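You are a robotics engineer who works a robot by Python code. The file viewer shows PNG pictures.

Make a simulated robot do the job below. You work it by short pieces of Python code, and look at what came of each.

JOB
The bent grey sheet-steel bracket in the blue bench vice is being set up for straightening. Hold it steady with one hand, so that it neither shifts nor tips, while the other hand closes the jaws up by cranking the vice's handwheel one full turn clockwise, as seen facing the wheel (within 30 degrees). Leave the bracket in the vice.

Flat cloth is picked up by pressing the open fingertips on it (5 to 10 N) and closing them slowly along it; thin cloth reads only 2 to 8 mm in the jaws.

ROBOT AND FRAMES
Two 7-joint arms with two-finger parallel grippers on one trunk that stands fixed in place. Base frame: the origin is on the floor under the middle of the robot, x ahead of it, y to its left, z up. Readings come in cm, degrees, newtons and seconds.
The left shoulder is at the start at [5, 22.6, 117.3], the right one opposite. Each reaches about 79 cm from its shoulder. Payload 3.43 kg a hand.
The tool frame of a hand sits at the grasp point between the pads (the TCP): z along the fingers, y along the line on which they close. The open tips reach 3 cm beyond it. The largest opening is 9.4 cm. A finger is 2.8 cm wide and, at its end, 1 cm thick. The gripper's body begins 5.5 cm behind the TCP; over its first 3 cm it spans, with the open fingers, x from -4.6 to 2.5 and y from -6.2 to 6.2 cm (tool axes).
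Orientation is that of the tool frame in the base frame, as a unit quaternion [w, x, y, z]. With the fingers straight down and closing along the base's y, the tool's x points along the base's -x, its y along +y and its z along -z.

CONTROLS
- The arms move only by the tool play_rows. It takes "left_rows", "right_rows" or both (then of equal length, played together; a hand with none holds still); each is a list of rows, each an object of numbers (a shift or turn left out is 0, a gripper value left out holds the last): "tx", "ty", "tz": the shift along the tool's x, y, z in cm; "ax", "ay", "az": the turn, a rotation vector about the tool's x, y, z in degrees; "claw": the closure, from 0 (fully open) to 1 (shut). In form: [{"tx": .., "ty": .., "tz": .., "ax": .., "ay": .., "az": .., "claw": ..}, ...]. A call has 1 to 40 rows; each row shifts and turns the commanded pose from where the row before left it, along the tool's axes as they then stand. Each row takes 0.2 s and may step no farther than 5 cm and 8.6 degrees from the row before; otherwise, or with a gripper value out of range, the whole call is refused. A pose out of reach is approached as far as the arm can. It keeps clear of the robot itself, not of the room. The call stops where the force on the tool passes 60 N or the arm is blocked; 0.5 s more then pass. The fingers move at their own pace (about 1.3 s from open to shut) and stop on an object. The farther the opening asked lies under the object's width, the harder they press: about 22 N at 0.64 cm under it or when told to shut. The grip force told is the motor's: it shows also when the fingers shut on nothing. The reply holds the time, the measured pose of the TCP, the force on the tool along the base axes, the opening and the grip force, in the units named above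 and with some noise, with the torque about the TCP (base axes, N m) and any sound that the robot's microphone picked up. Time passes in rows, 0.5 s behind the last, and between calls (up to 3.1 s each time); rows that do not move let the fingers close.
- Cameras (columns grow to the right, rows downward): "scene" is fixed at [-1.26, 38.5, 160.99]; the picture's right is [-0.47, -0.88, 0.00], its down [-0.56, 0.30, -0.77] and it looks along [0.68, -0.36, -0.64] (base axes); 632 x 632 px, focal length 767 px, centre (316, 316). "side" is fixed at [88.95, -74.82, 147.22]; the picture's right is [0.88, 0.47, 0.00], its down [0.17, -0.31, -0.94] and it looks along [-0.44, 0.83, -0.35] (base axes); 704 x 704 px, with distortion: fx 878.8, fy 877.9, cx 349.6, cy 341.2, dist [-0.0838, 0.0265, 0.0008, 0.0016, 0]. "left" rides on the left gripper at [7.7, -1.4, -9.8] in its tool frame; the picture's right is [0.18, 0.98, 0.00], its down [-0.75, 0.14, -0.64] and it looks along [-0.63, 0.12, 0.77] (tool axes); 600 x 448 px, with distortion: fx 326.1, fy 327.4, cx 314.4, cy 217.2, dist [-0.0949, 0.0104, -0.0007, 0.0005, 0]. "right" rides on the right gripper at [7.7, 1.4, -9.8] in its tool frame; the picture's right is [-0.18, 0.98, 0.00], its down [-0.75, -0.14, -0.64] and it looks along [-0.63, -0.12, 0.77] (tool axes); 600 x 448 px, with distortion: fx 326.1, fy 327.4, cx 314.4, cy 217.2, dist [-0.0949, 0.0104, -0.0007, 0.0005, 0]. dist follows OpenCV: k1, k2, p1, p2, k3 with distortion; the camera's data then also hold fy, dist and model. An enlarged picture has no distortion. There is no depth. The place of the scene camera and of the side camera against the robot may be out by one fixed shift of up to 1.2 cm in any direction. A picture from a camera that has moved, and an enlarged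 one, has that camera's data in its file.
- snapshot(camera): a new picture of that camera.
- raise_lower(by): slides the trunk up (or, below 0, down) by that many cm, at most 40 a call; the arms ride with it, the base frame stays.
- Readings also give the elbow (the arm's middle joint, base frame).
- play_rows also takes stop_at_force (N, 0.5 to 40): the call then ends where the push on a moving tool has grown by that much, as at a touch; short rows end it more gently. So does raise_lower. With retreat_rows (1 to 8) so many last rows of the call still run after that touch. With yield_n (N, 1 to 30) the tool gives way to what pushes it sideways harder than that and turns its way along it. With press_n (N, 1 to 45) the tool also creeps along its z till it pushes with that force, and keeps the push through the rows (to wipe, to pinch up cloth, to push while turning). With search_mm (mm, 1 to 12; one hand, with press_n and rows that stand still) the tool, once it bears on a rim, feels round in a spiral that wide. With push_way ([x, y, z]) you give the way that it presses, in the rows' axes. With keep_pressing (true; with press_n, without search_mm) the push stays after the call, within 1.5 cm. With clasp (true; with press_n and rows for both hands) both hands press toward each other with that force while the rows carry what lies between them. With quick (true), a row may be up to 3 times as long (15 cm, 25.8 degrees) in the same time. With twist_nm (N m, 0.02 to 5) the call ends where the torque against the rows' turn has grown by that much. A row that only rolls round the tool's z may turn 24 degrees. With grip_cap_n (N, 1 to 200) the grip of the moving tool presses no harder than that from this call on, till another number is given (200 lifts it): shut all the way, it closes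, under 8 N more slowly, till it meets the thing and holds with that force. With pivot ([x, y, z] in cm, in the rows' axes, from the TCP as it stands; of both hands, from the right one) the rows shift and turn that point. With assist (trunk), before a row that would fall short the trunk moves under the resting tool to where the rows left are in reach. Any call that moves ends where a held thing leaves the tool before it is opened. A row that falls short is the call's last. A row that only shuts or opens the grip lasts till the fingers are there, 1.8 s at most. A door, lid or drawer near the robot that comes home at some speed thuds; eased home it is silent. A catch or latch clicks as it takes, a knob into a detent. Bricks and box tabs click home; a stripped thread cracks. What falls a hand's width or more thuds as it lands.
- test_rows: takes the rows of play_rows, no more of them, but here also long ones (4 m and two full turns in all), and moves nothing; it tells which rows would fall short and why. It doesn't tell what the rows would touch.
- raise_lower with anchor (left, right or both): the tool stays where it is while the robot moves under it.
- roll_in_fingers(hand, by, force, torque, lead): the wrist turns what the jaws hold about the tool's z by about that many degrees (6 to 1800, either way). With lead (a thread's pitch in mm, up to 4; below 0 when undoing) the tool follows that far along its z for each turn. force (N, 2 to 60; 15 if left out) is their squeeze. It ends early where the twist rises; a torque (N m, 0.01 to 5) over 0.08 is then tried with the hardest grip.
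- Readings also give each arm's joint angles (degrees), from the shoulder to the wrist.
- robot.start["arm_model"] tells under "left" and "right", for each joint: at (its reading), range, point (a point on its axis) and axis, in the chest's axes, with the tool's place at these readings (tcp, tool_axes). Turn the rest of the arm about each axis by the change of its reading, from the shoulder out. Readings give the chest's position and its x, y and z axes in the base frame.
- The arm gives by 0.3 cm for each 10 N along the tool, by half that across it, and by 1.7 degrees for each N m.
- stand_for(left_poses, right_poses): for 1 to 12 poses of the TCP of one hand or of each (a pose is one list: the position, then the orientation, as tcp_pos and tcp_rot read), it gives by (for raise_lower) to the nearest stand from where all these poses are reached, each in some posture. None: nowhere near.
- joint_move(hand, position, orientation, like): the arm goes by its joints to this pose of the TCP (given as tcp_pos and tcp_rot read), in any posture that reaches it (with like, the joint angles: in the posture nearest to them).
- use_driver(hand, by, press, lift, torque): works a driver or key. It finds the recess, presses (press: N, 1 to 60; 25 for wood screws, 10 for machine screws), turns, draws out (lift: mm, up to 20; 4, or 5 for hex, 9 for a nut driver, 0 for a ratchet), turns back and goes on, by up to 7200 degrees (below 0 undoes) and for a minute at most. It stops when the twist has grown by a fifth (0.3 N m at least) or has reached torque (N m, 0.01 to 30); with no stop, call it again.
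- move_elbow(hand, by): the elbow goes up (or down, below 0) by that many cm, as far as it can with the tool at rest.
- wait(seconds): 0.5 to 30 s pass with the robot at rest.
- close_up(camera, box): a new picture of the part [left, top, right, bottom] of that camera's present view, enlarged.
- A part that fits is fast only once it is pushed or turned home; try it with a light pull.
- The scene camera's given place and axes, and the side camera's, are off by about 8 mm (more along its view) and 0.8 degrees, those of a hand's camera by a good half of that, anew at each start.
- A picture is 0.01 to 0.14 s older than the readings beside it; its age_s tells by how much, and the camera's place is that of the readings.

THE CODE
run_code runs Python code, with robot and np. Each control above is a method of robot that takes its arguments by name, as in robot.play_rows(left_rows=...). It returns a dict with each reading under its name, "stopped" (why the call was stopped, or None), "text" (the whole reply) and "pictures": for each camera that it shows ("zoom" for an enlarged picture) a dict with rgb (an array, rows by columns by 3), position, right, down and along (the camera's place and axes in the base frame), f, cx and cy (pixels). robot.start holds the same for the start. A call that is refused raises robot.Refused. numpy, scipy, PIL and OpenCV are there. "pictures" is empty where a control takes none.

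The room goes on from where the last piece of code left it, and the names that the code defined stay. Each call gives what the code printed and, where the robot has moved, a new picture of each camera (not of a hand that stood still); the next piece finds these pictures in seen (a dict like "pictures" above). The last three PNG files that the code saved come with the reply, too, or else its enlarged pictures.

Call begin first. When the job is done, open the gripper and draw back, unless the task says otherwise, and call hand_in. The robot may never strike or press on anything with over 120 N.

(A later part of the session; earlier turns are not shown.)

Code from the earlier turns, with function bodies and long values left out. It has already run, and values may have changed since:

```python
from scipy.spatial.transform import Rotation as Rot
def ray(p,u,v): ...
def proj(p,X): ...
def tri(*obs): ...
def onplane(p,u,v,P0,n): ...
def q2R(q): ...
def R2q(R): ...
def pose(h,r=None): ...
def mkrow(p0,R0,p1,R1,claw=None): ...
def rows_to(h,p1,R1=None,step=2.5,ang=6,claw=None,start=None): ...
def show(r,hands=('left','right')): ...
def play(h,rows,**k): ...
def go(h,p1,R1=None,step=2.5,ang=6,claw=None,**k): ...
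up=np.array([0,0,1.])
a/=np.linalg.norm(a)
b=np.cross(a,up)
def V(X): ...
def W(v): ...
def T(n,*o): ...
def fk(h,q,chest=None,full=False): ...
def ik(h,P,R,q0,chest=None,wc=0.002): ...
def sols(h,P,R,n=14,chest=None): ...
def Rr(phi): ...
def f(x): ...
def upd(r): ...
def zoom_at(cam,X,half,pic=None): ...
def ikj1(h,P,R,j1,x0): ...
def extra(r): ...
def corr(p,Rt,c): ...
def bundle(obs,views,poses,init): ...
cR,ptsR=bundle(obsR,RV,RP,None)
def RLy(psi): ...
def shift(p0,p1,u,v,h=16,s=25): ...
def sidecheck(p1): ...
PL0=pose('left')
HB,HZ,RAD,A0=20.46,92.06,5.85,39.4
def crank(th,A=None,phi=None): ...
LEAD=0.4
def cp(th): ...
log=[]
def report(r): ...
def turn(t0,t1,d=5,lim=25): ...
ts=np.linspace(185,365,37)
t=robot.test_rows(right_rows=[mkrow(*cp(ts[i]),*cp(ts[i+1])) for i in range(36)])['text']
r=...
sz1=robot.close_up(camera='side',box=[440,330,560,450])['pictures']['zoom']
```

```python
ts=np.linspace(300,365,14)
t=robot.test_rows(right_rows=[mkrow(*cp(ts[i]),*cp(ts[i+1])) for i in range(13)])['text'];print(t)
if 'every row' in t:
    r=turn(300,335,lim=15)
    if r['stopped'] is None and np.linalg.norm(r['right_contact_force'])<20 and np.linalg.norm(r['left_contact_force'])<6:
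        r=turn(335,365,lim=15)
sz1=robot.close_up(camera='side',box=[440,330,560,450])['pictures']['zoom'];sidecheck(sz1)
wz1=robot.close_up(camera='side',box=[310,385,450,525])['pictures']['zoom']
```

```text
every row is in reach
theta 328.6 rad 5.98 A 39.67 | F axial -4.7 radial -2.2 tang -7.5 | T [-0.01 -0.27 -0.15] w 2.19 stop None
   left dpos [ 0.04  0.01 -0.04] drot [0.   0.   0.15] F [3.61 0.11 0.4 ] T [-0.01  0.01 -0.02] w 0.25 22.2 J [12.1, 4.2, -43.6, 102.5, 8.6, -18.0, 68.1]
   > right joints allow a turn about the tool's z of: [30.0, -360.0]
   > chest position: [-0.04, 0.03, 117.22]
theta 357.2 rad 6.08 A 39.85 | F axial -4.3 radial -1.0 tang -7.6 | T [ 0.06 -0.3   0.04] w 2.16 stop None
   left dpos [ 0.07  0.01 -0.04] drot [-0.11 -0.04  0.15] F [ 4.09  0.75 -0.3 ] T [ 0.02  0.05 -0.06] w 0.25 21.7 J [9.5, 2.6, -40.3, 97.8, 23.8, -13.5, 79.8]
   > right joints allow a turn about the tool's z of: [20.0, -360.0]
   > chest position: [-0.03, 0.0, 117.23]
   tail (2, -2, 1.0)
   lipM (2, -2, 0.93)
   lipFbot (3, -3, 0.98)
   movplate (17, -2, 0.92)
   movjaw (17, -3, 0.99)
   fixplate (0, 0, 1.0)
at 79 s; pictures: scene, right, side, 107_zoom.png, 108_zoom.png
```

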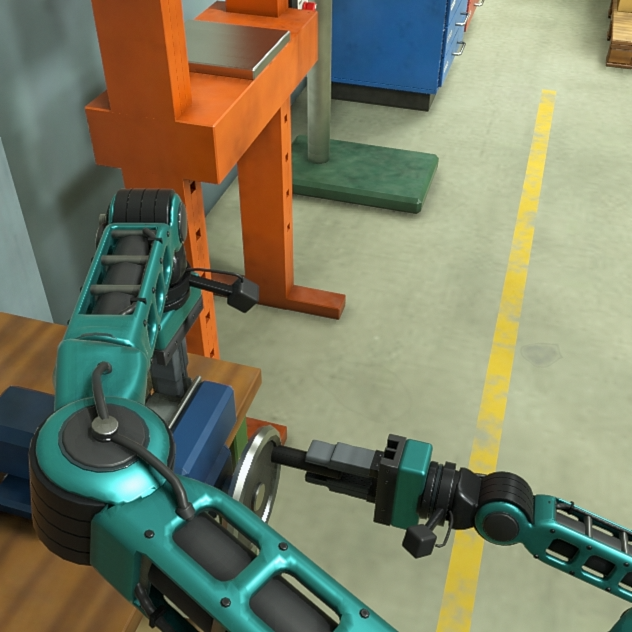

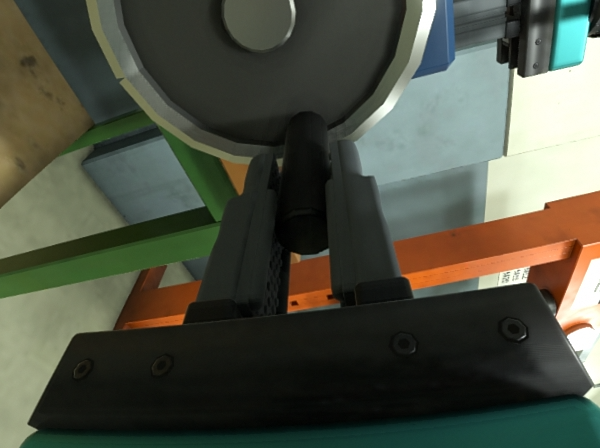

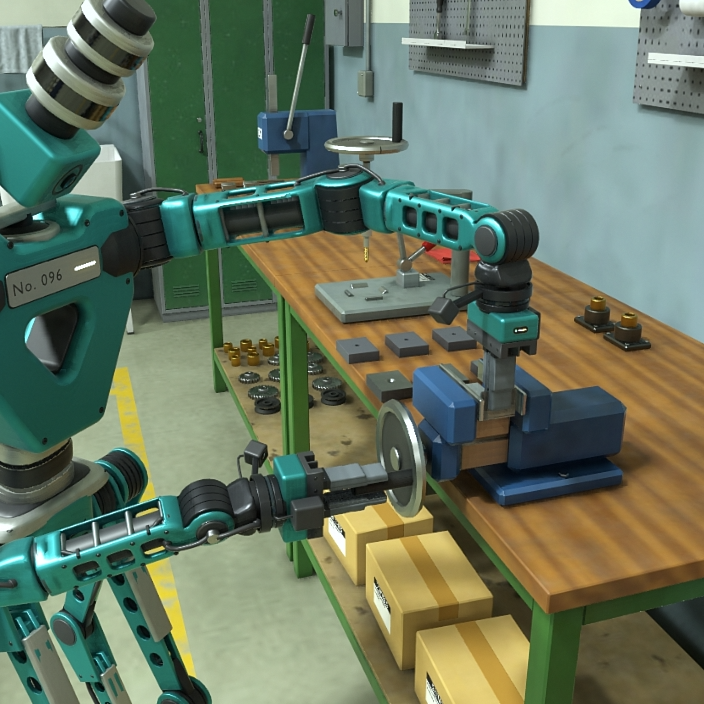

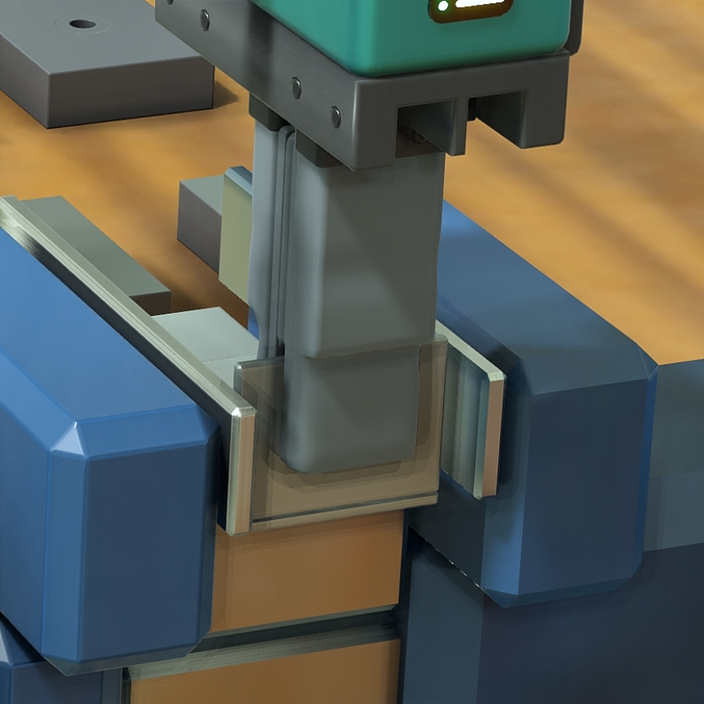

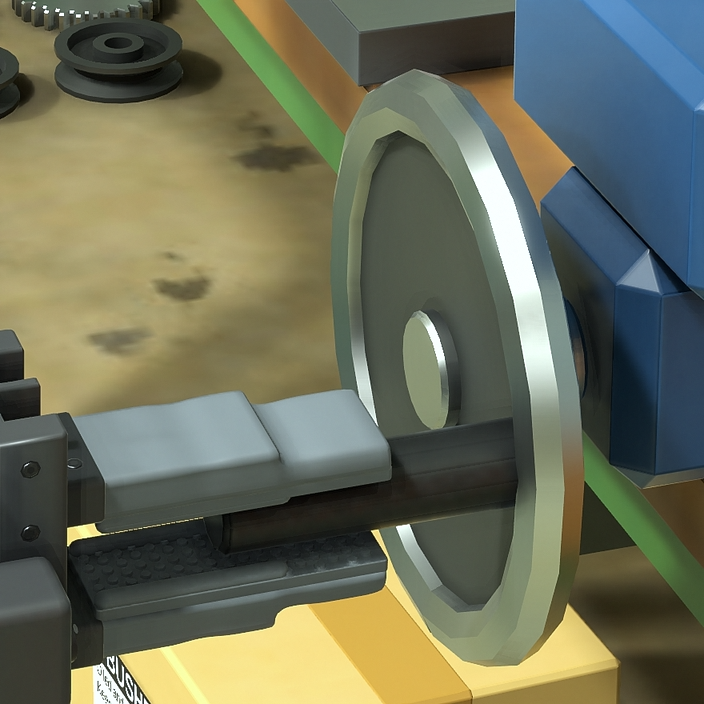

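```python
r=turn(365,369,d=2,lim=12)
r=turn(369,365,d=2,lim=12)
r=play('right',[{'claw':0.45},{},{}]);report(r)
p,R=pose('right')
r=go('right',p-7.5*a,R,step=0.8,stop_at_force=8);extra(r)
r=play('right',[{},{}]);report(r)
zr=robot.close_up(camera='right',box=[150,0,470,239])['pictures']['zoom']
wz1=robot.close_up(camera='side',box=[330,385,470,525])['pictures']['zoom']
sz1=robot.close_up(camera='side',box=[440,330,560,450])['pictures']['zoom'];sidecheck(sz1)
```

```text
theta 359.8 rad 6.06 A 39.85 | F axial -6.9 radial 0.4 tang -7.2 | T [ 0.02 -0.38 -0.03] w 2.16 stop None
   left dpos [ 0.07  0.01 -0.04] drot [-0.11 -0.04  0.15] F [5.16 0.69 0.4 ] T [-0.    0.03  0.01] w 0.25 22.0 J [9.1, 2.3, -39.9, 97.1, 25.9, -12.8, 81.4]
   > right joints allow a turn about the tool's z of: [20.0, -360.0]
   > chest position: [-0.03, -0.01, 117.22]
theta 359.8 rad 6.09 A 39.89 | F axial -2.3 radial 0.8 tang -2.5 | T [ 0.17 -0.28  0.11] w 2.17 stop None
   left dpos [ 0.08  0.02 -0.04] drot [0.06 0.15 0.15] F [ 3.69 -0.95  0.3 ] T [-0.01  0.01 -0.06] w 0.25 22.0 J [9.7, 3.0, -40.6, 97.2, 24.7, -12.9, 79.8]
   > right joints allow a turn about the tool's z of: [20.0, -360.0]
   > chest position: [0.13, 0.01, 117.22]
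theta 4.7 rad 6.00 A 39.98 | F axial -0.6 radial 0.2 tang -0.0 | T [0.02 0.02 0.  ] w 5.16 stop None
   left dpos [ 0.08  0.02 -0.05] drot [0.06 0.15 0.15] F [ 2.76 -0.33 -0.2 ] T [ 0.01  0.01 -0.03] w 0.25 23.0 J [9.7, 3.0, -41.1, 96.4, 24.6, -11.8, 79.4]
   > right joints allow a turn about the tool's z of: [20.0, -360.0]
   > chest position: [0.15, 0.03, 117.22]
t 86.0 stopped None
right pos [41.45, 4.68, 91.56] rot [0.241, 0.295, 0.641, 0.666] F [0.3, -0.6, 0.8] T [-0.01, 0.02, -0.03] w 5.16 gf 0.0 J [-0.6, 12.9, -39.2, 110.9, 25.6, -12.2, 79.4] el [5.95, -28.34, 87.34]
   > right joints allow a turn about the tool's z of: [50.0, -360.0]
   > chest position: [0.14, 0.02, 117.22]
theta 5.0 rad 5.90 A 32.39 | F axial -0.1 radial -0.3 tang -0.6 | T [ 0.01  0.   -0.01] w 5.16 stop None
   left dpos [ 0.07  0.03 -0.05] drot [0.06 0.15 0.15] F [ 3.97 -0.81  0.7 ] T [ 0.03  0.01 -0.07] w 0.25 22.5 J [-0.6, 12.8, -39.3, 110.8, 25.6, -12.2, 79.4]
   > right joints allow a turn about the tool's z of: [50.0, -360.0]
   > chest position: [0.15, 0.03, 117.22]
   tail (2, -2, 0.99)
   lipM (3, -2, 0.92)
   lipFbot (3, -2, 0.99)
   movplate (17, -2, 0.92)
   movjaw (17, -3, 0.99)
   fixplate (0, 0, 1.0)
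at 87 s; pictures: scene, right, side, 115_zoom.png, 116_zoom.png, 117_zoom.png
```

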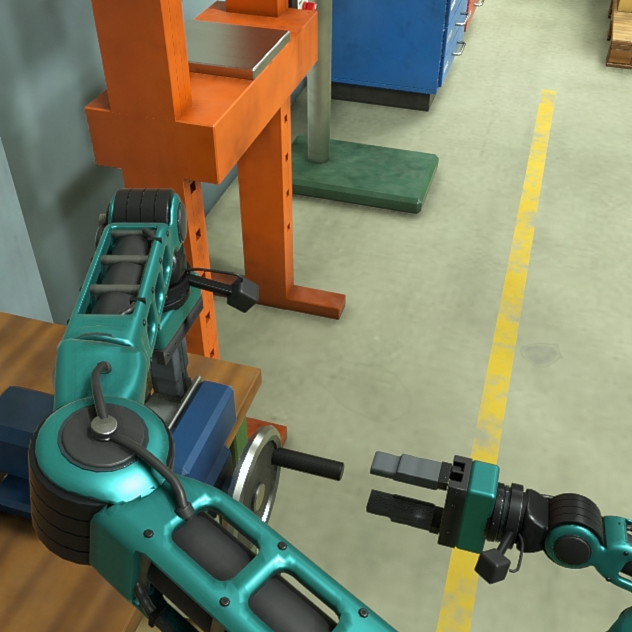

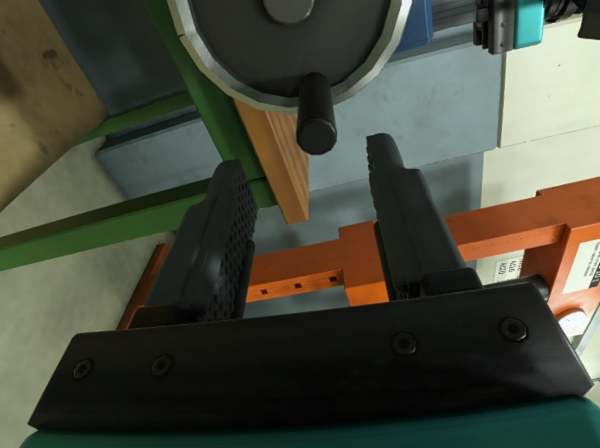

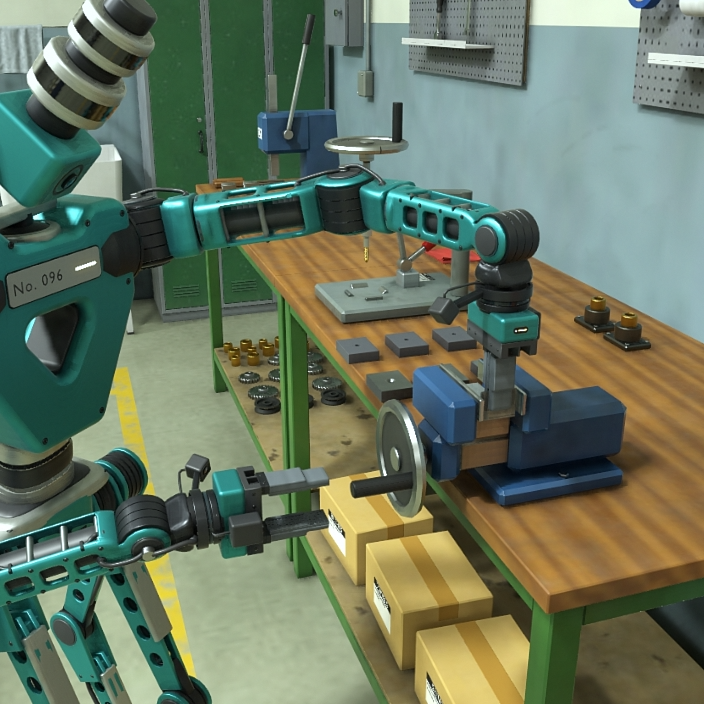

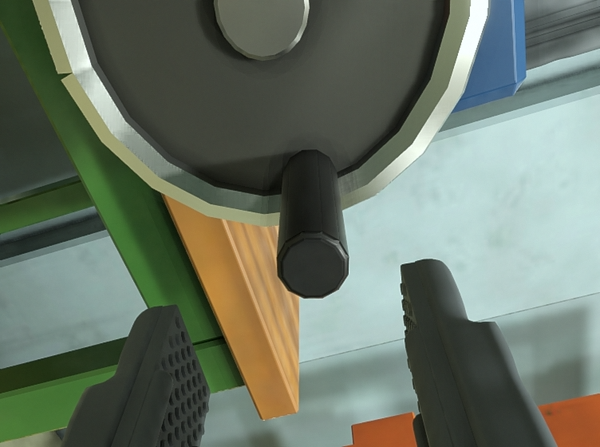

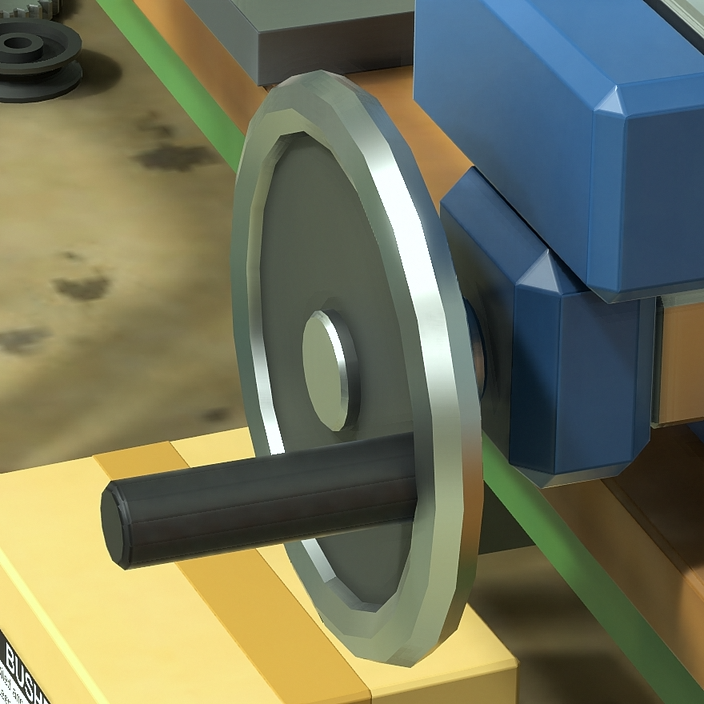

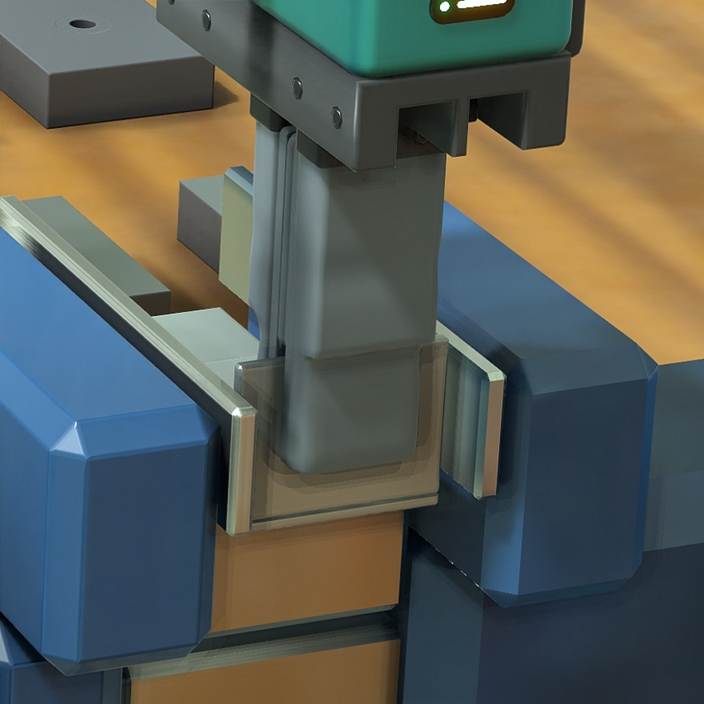

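```python
print('handle end now',V(onplane(corr(zr,pose('right')[1],cR),313,266,W([38.0,0,0]),a)),'start',V(ptsR['he']))
r=play('left',[{'claw':0.8},{},{}]);show(r,('left',))
p,R=pose('left')
r=go('left',p+7*up,R,step=0.7,stop_at_force=5);extra(r)
r=play('left',[{},{}])
zl=robot.close_up(camera='left',box=[250,20,530,229])['pictures']['zoom']
sz1=robot.close_up(camera='side',box=[440,330,560,450])['pictures']['zoom'];sidecheck(sz1)
```

```text
handle end now [38.   26.16 92.14] start [37.61 26.3  92.06]
t 87.7 stopped None
left pos [59.17, 23.33, 103.21] rot [0.002, -0.383, 0.924, 0.0] F [0.2, -0.8, 0.0] T [-0.02, 0.03, -0.01] w 1.85 gf 0.0 J [100.6, 28.5, -101.6, 57.5, 101.0, -89.6, 73.0] el [32.22, 35.23, 122.06]
t 90.9 stopped None
left pos [59.31, 23.33, 110.2] rot [0.002, -0.383, 0.924, 0.0] F [-0.5, -0.1, 0.7] T [-0.01, 0.02, 0.01] w 1.85 gf 0.0 J [106.1, 25.9, -98.4, 51.6, 101.8, -97.9, 70.6] el [31.98, 34.19, 124.75]
   > left joints allow a turn about the tool's z of: [240.0, -100.0]
   > chest position: [0.12, -0.0, 117.22]
   tail (2, -2, 0.99)
   lipM (2, 14, 0.73)
   lipFbot (2, -2, 0.95)
   movplate (17, -2, 0.91)
   movjaw (17, -3, 0.99)
   fixplate (0, 0, 0.95)
at 91 s; pictures: scene, left, side, 122_zoom.png, 123_zoom.png
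```

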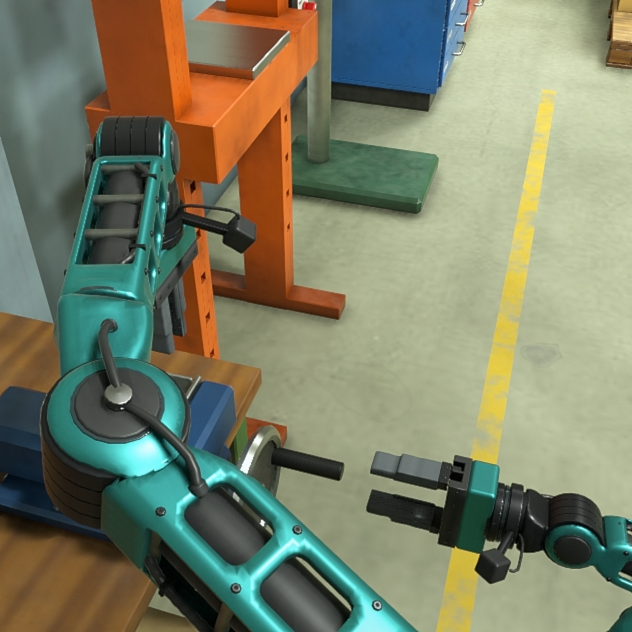

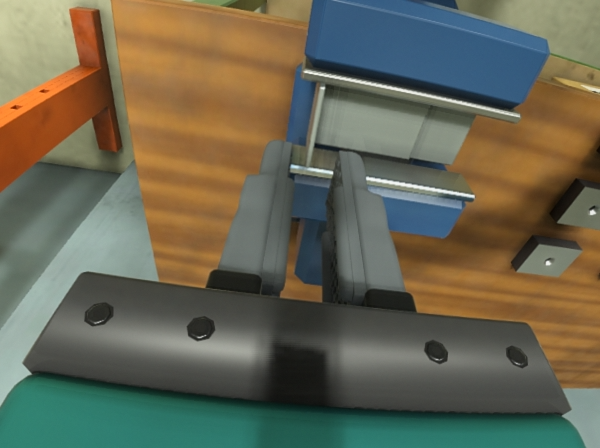

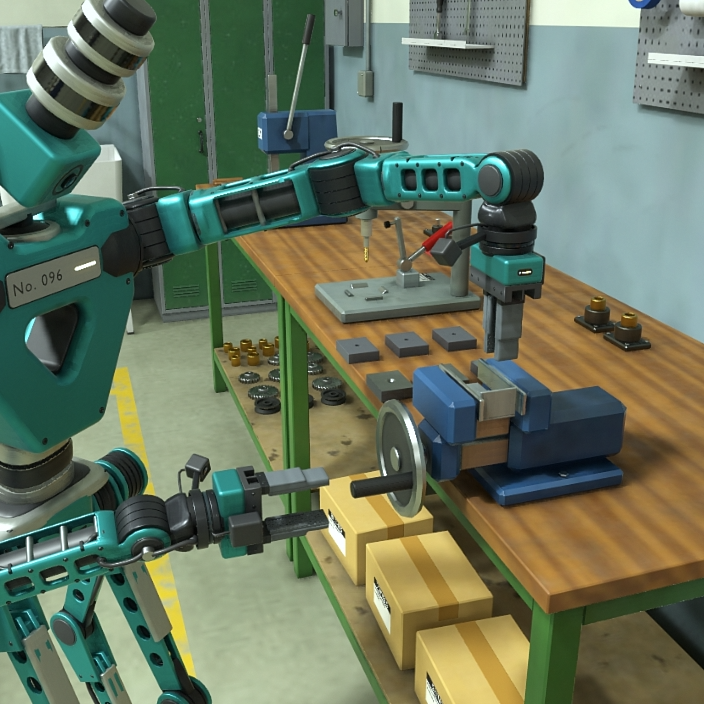

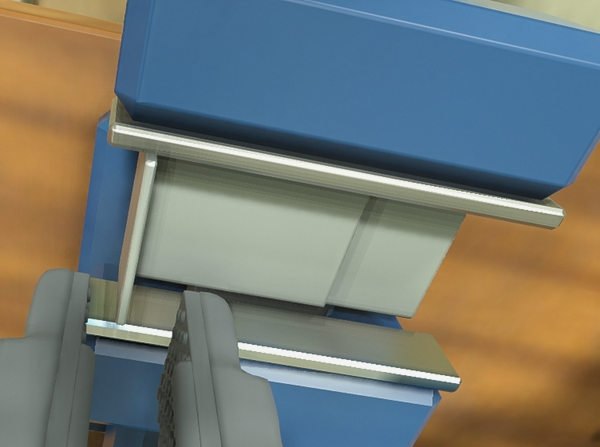

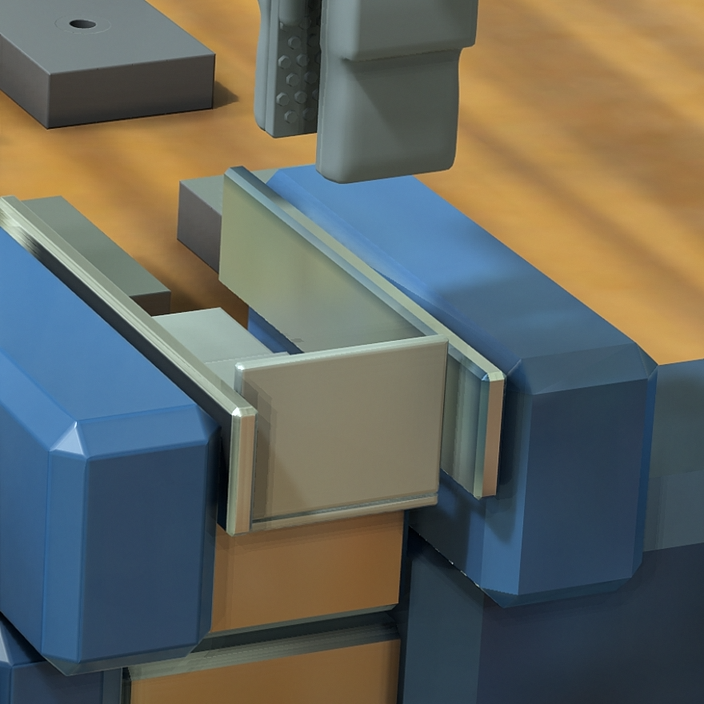

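```python
p,R=pose('left')
r=go('left',p+5*up,R,claw=0.0)
r=go('left',[42,37,118],R,claw=0.0);extra(r)
p,R=pose('right')
rows=rows_to('right',p-5*a+8*b+2*up,R,claw=0.0)
t=robot.test_rows(right_rows=rows)['text'];print(t)
if 'every row' in t:
    r=play('right',rows+[{},{}]);show(r);extra(r)
r=upd(robot.wait(seconds=2))
sz1=robot.close_up(camera='side',box=[440,330,560,450])['pictures']['zoom'];sidecheck(sz1)
f1=robot.close_up(camera='scene',box=[50,340,250,540])
f2=robot.close_up(camera='scene',box=[180,390,380,590])
```

```text
t 92.7 stopped None
left pos [59.18, 23.18, 115.29] rot [0.002, -0.383, 0.924, 0.0] F [0.5, 0.4, 0.1] T [0.0, -0.03, 0.01] w 9.41 gf 0.0 J [111.2, 22.4, -99.8, 44.9, 104.8, -102.6, 67.6] el [31.91, 32.38, 127.13]
t 95.0 stopped None
left pos [42.09, 37.19, 117.96] rot [0.003, -0.382, 0.924, -0.001] F [-0.3, -0.2, -0.3] T [0.0, 0.0, 0.01] w 9.41 gf 0.1 J [122.6, 64.4, -96.1, 92.3, 105.3, -112.3, 75.2] el [17.56, 49.22, 125.02]
   > left joints allow a turn about the tool's z of: [240.0, -100.0]
   > chest position: [-0.05, -0.02, 117.26]
every row is in reach
t 96.3 stopped None
left pos [42.07, 37.21, 117.94] rot [0.003, -0.383, 0.924, 0.001] F [-0.2, -0.5, -0.3] T [0.02, 0.0, 0.0] w 9.41 gf 0.0 J [122.6, 64.3, -96.1, 92.2, 105.3, -112.4, 75.2] el [17.56, 49.22, 125.02]
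right pos [43.76, -4.35, 93.73] rot [0.24, 0.295, 0.641, 0.667] F [0.5, -0.2, 0.4] T [0.04, 0.0, 0.03] w 9.42 gf 0.0 J [4.9, 32.4, -37.2, 116.0, 35.9, -7.9, 87.8] el [8.69, -37.91, 91.2]
   > right joints allow a turn about the tool's z of: [140.0, -360.0]
   > chest position: [-0.07, 0.01, 117.26]
   tail (2, -2, 0.98)
   lipM (2, 14, 0.74)
   lipFbot (2, -2, 0.95)
   movplate (17, -2, 0.87)
   movjaw (17, -3, 0.98)
   fixplate (-2, -1, 0.7)
at 98 s; pictures: scene, right, left, side, 130_zoom.png, 131_zoom.png, 132_zoom.png
```

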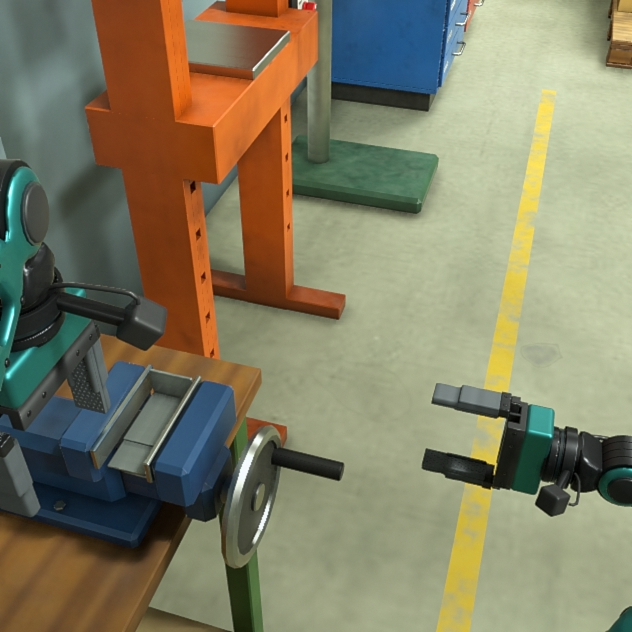

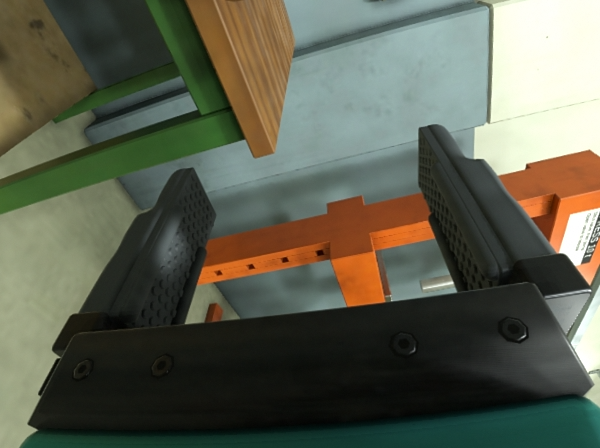

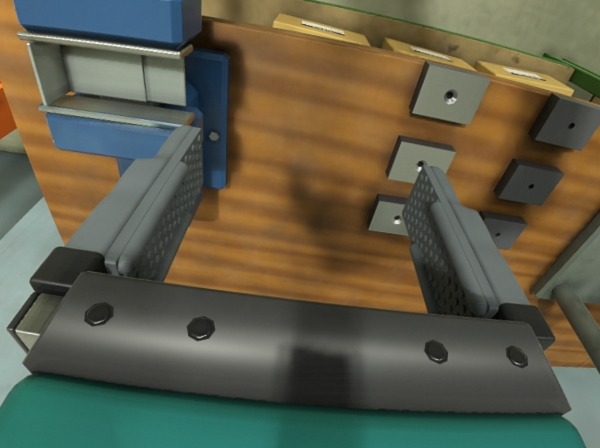

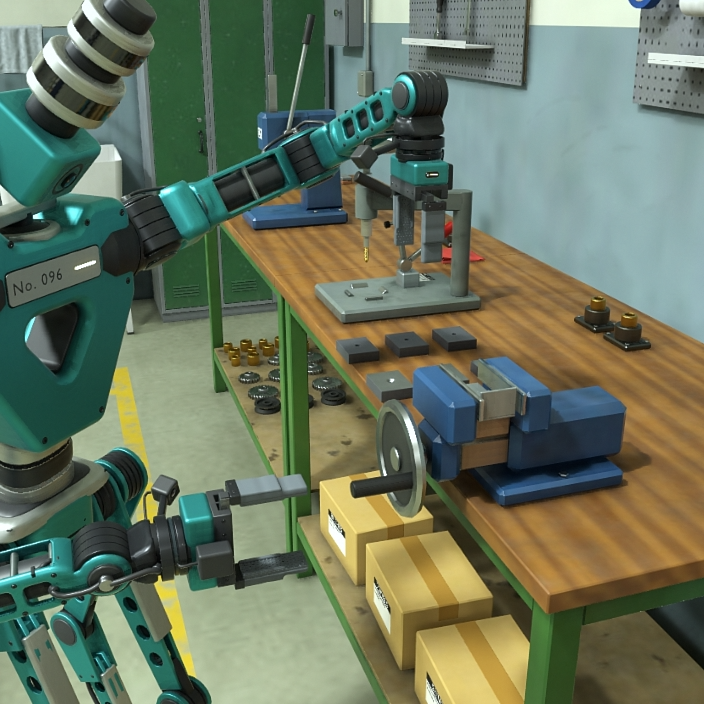

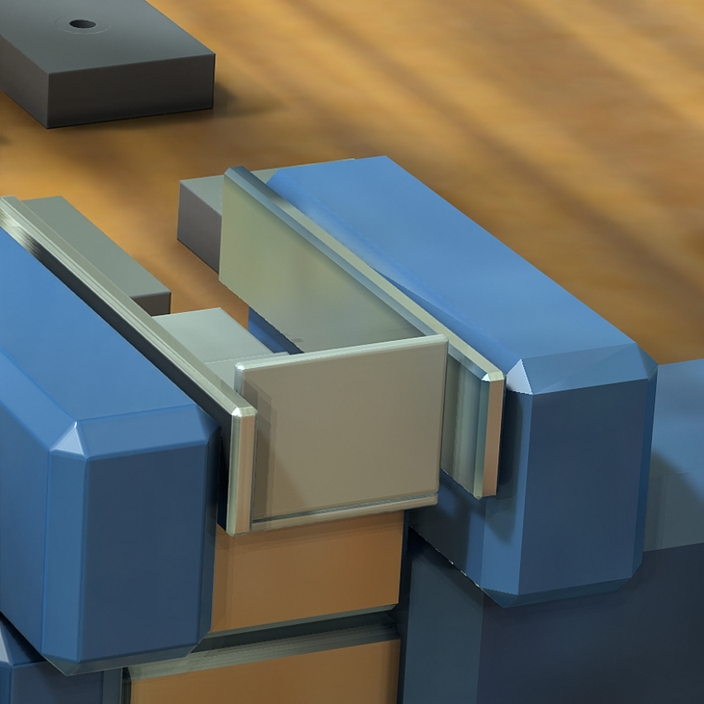

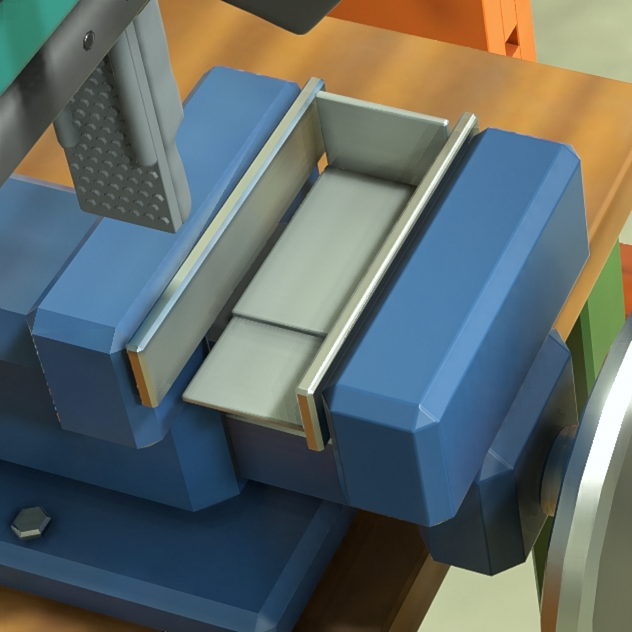

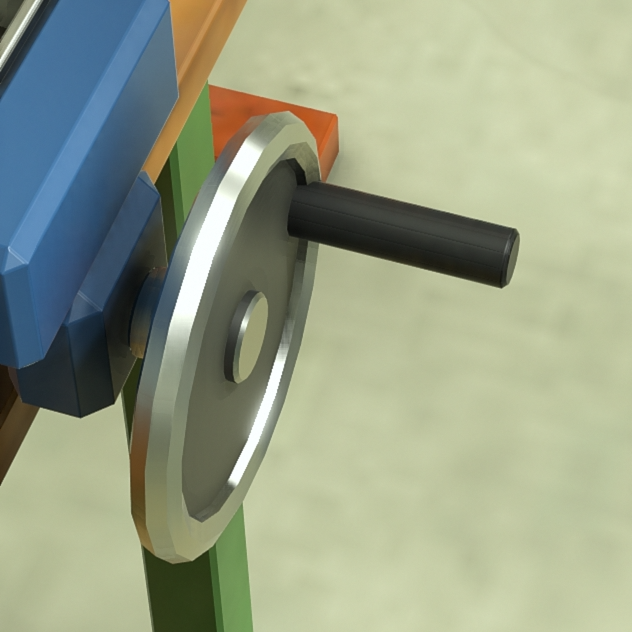

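Request:
hand_in()

```text
Handed in.
```

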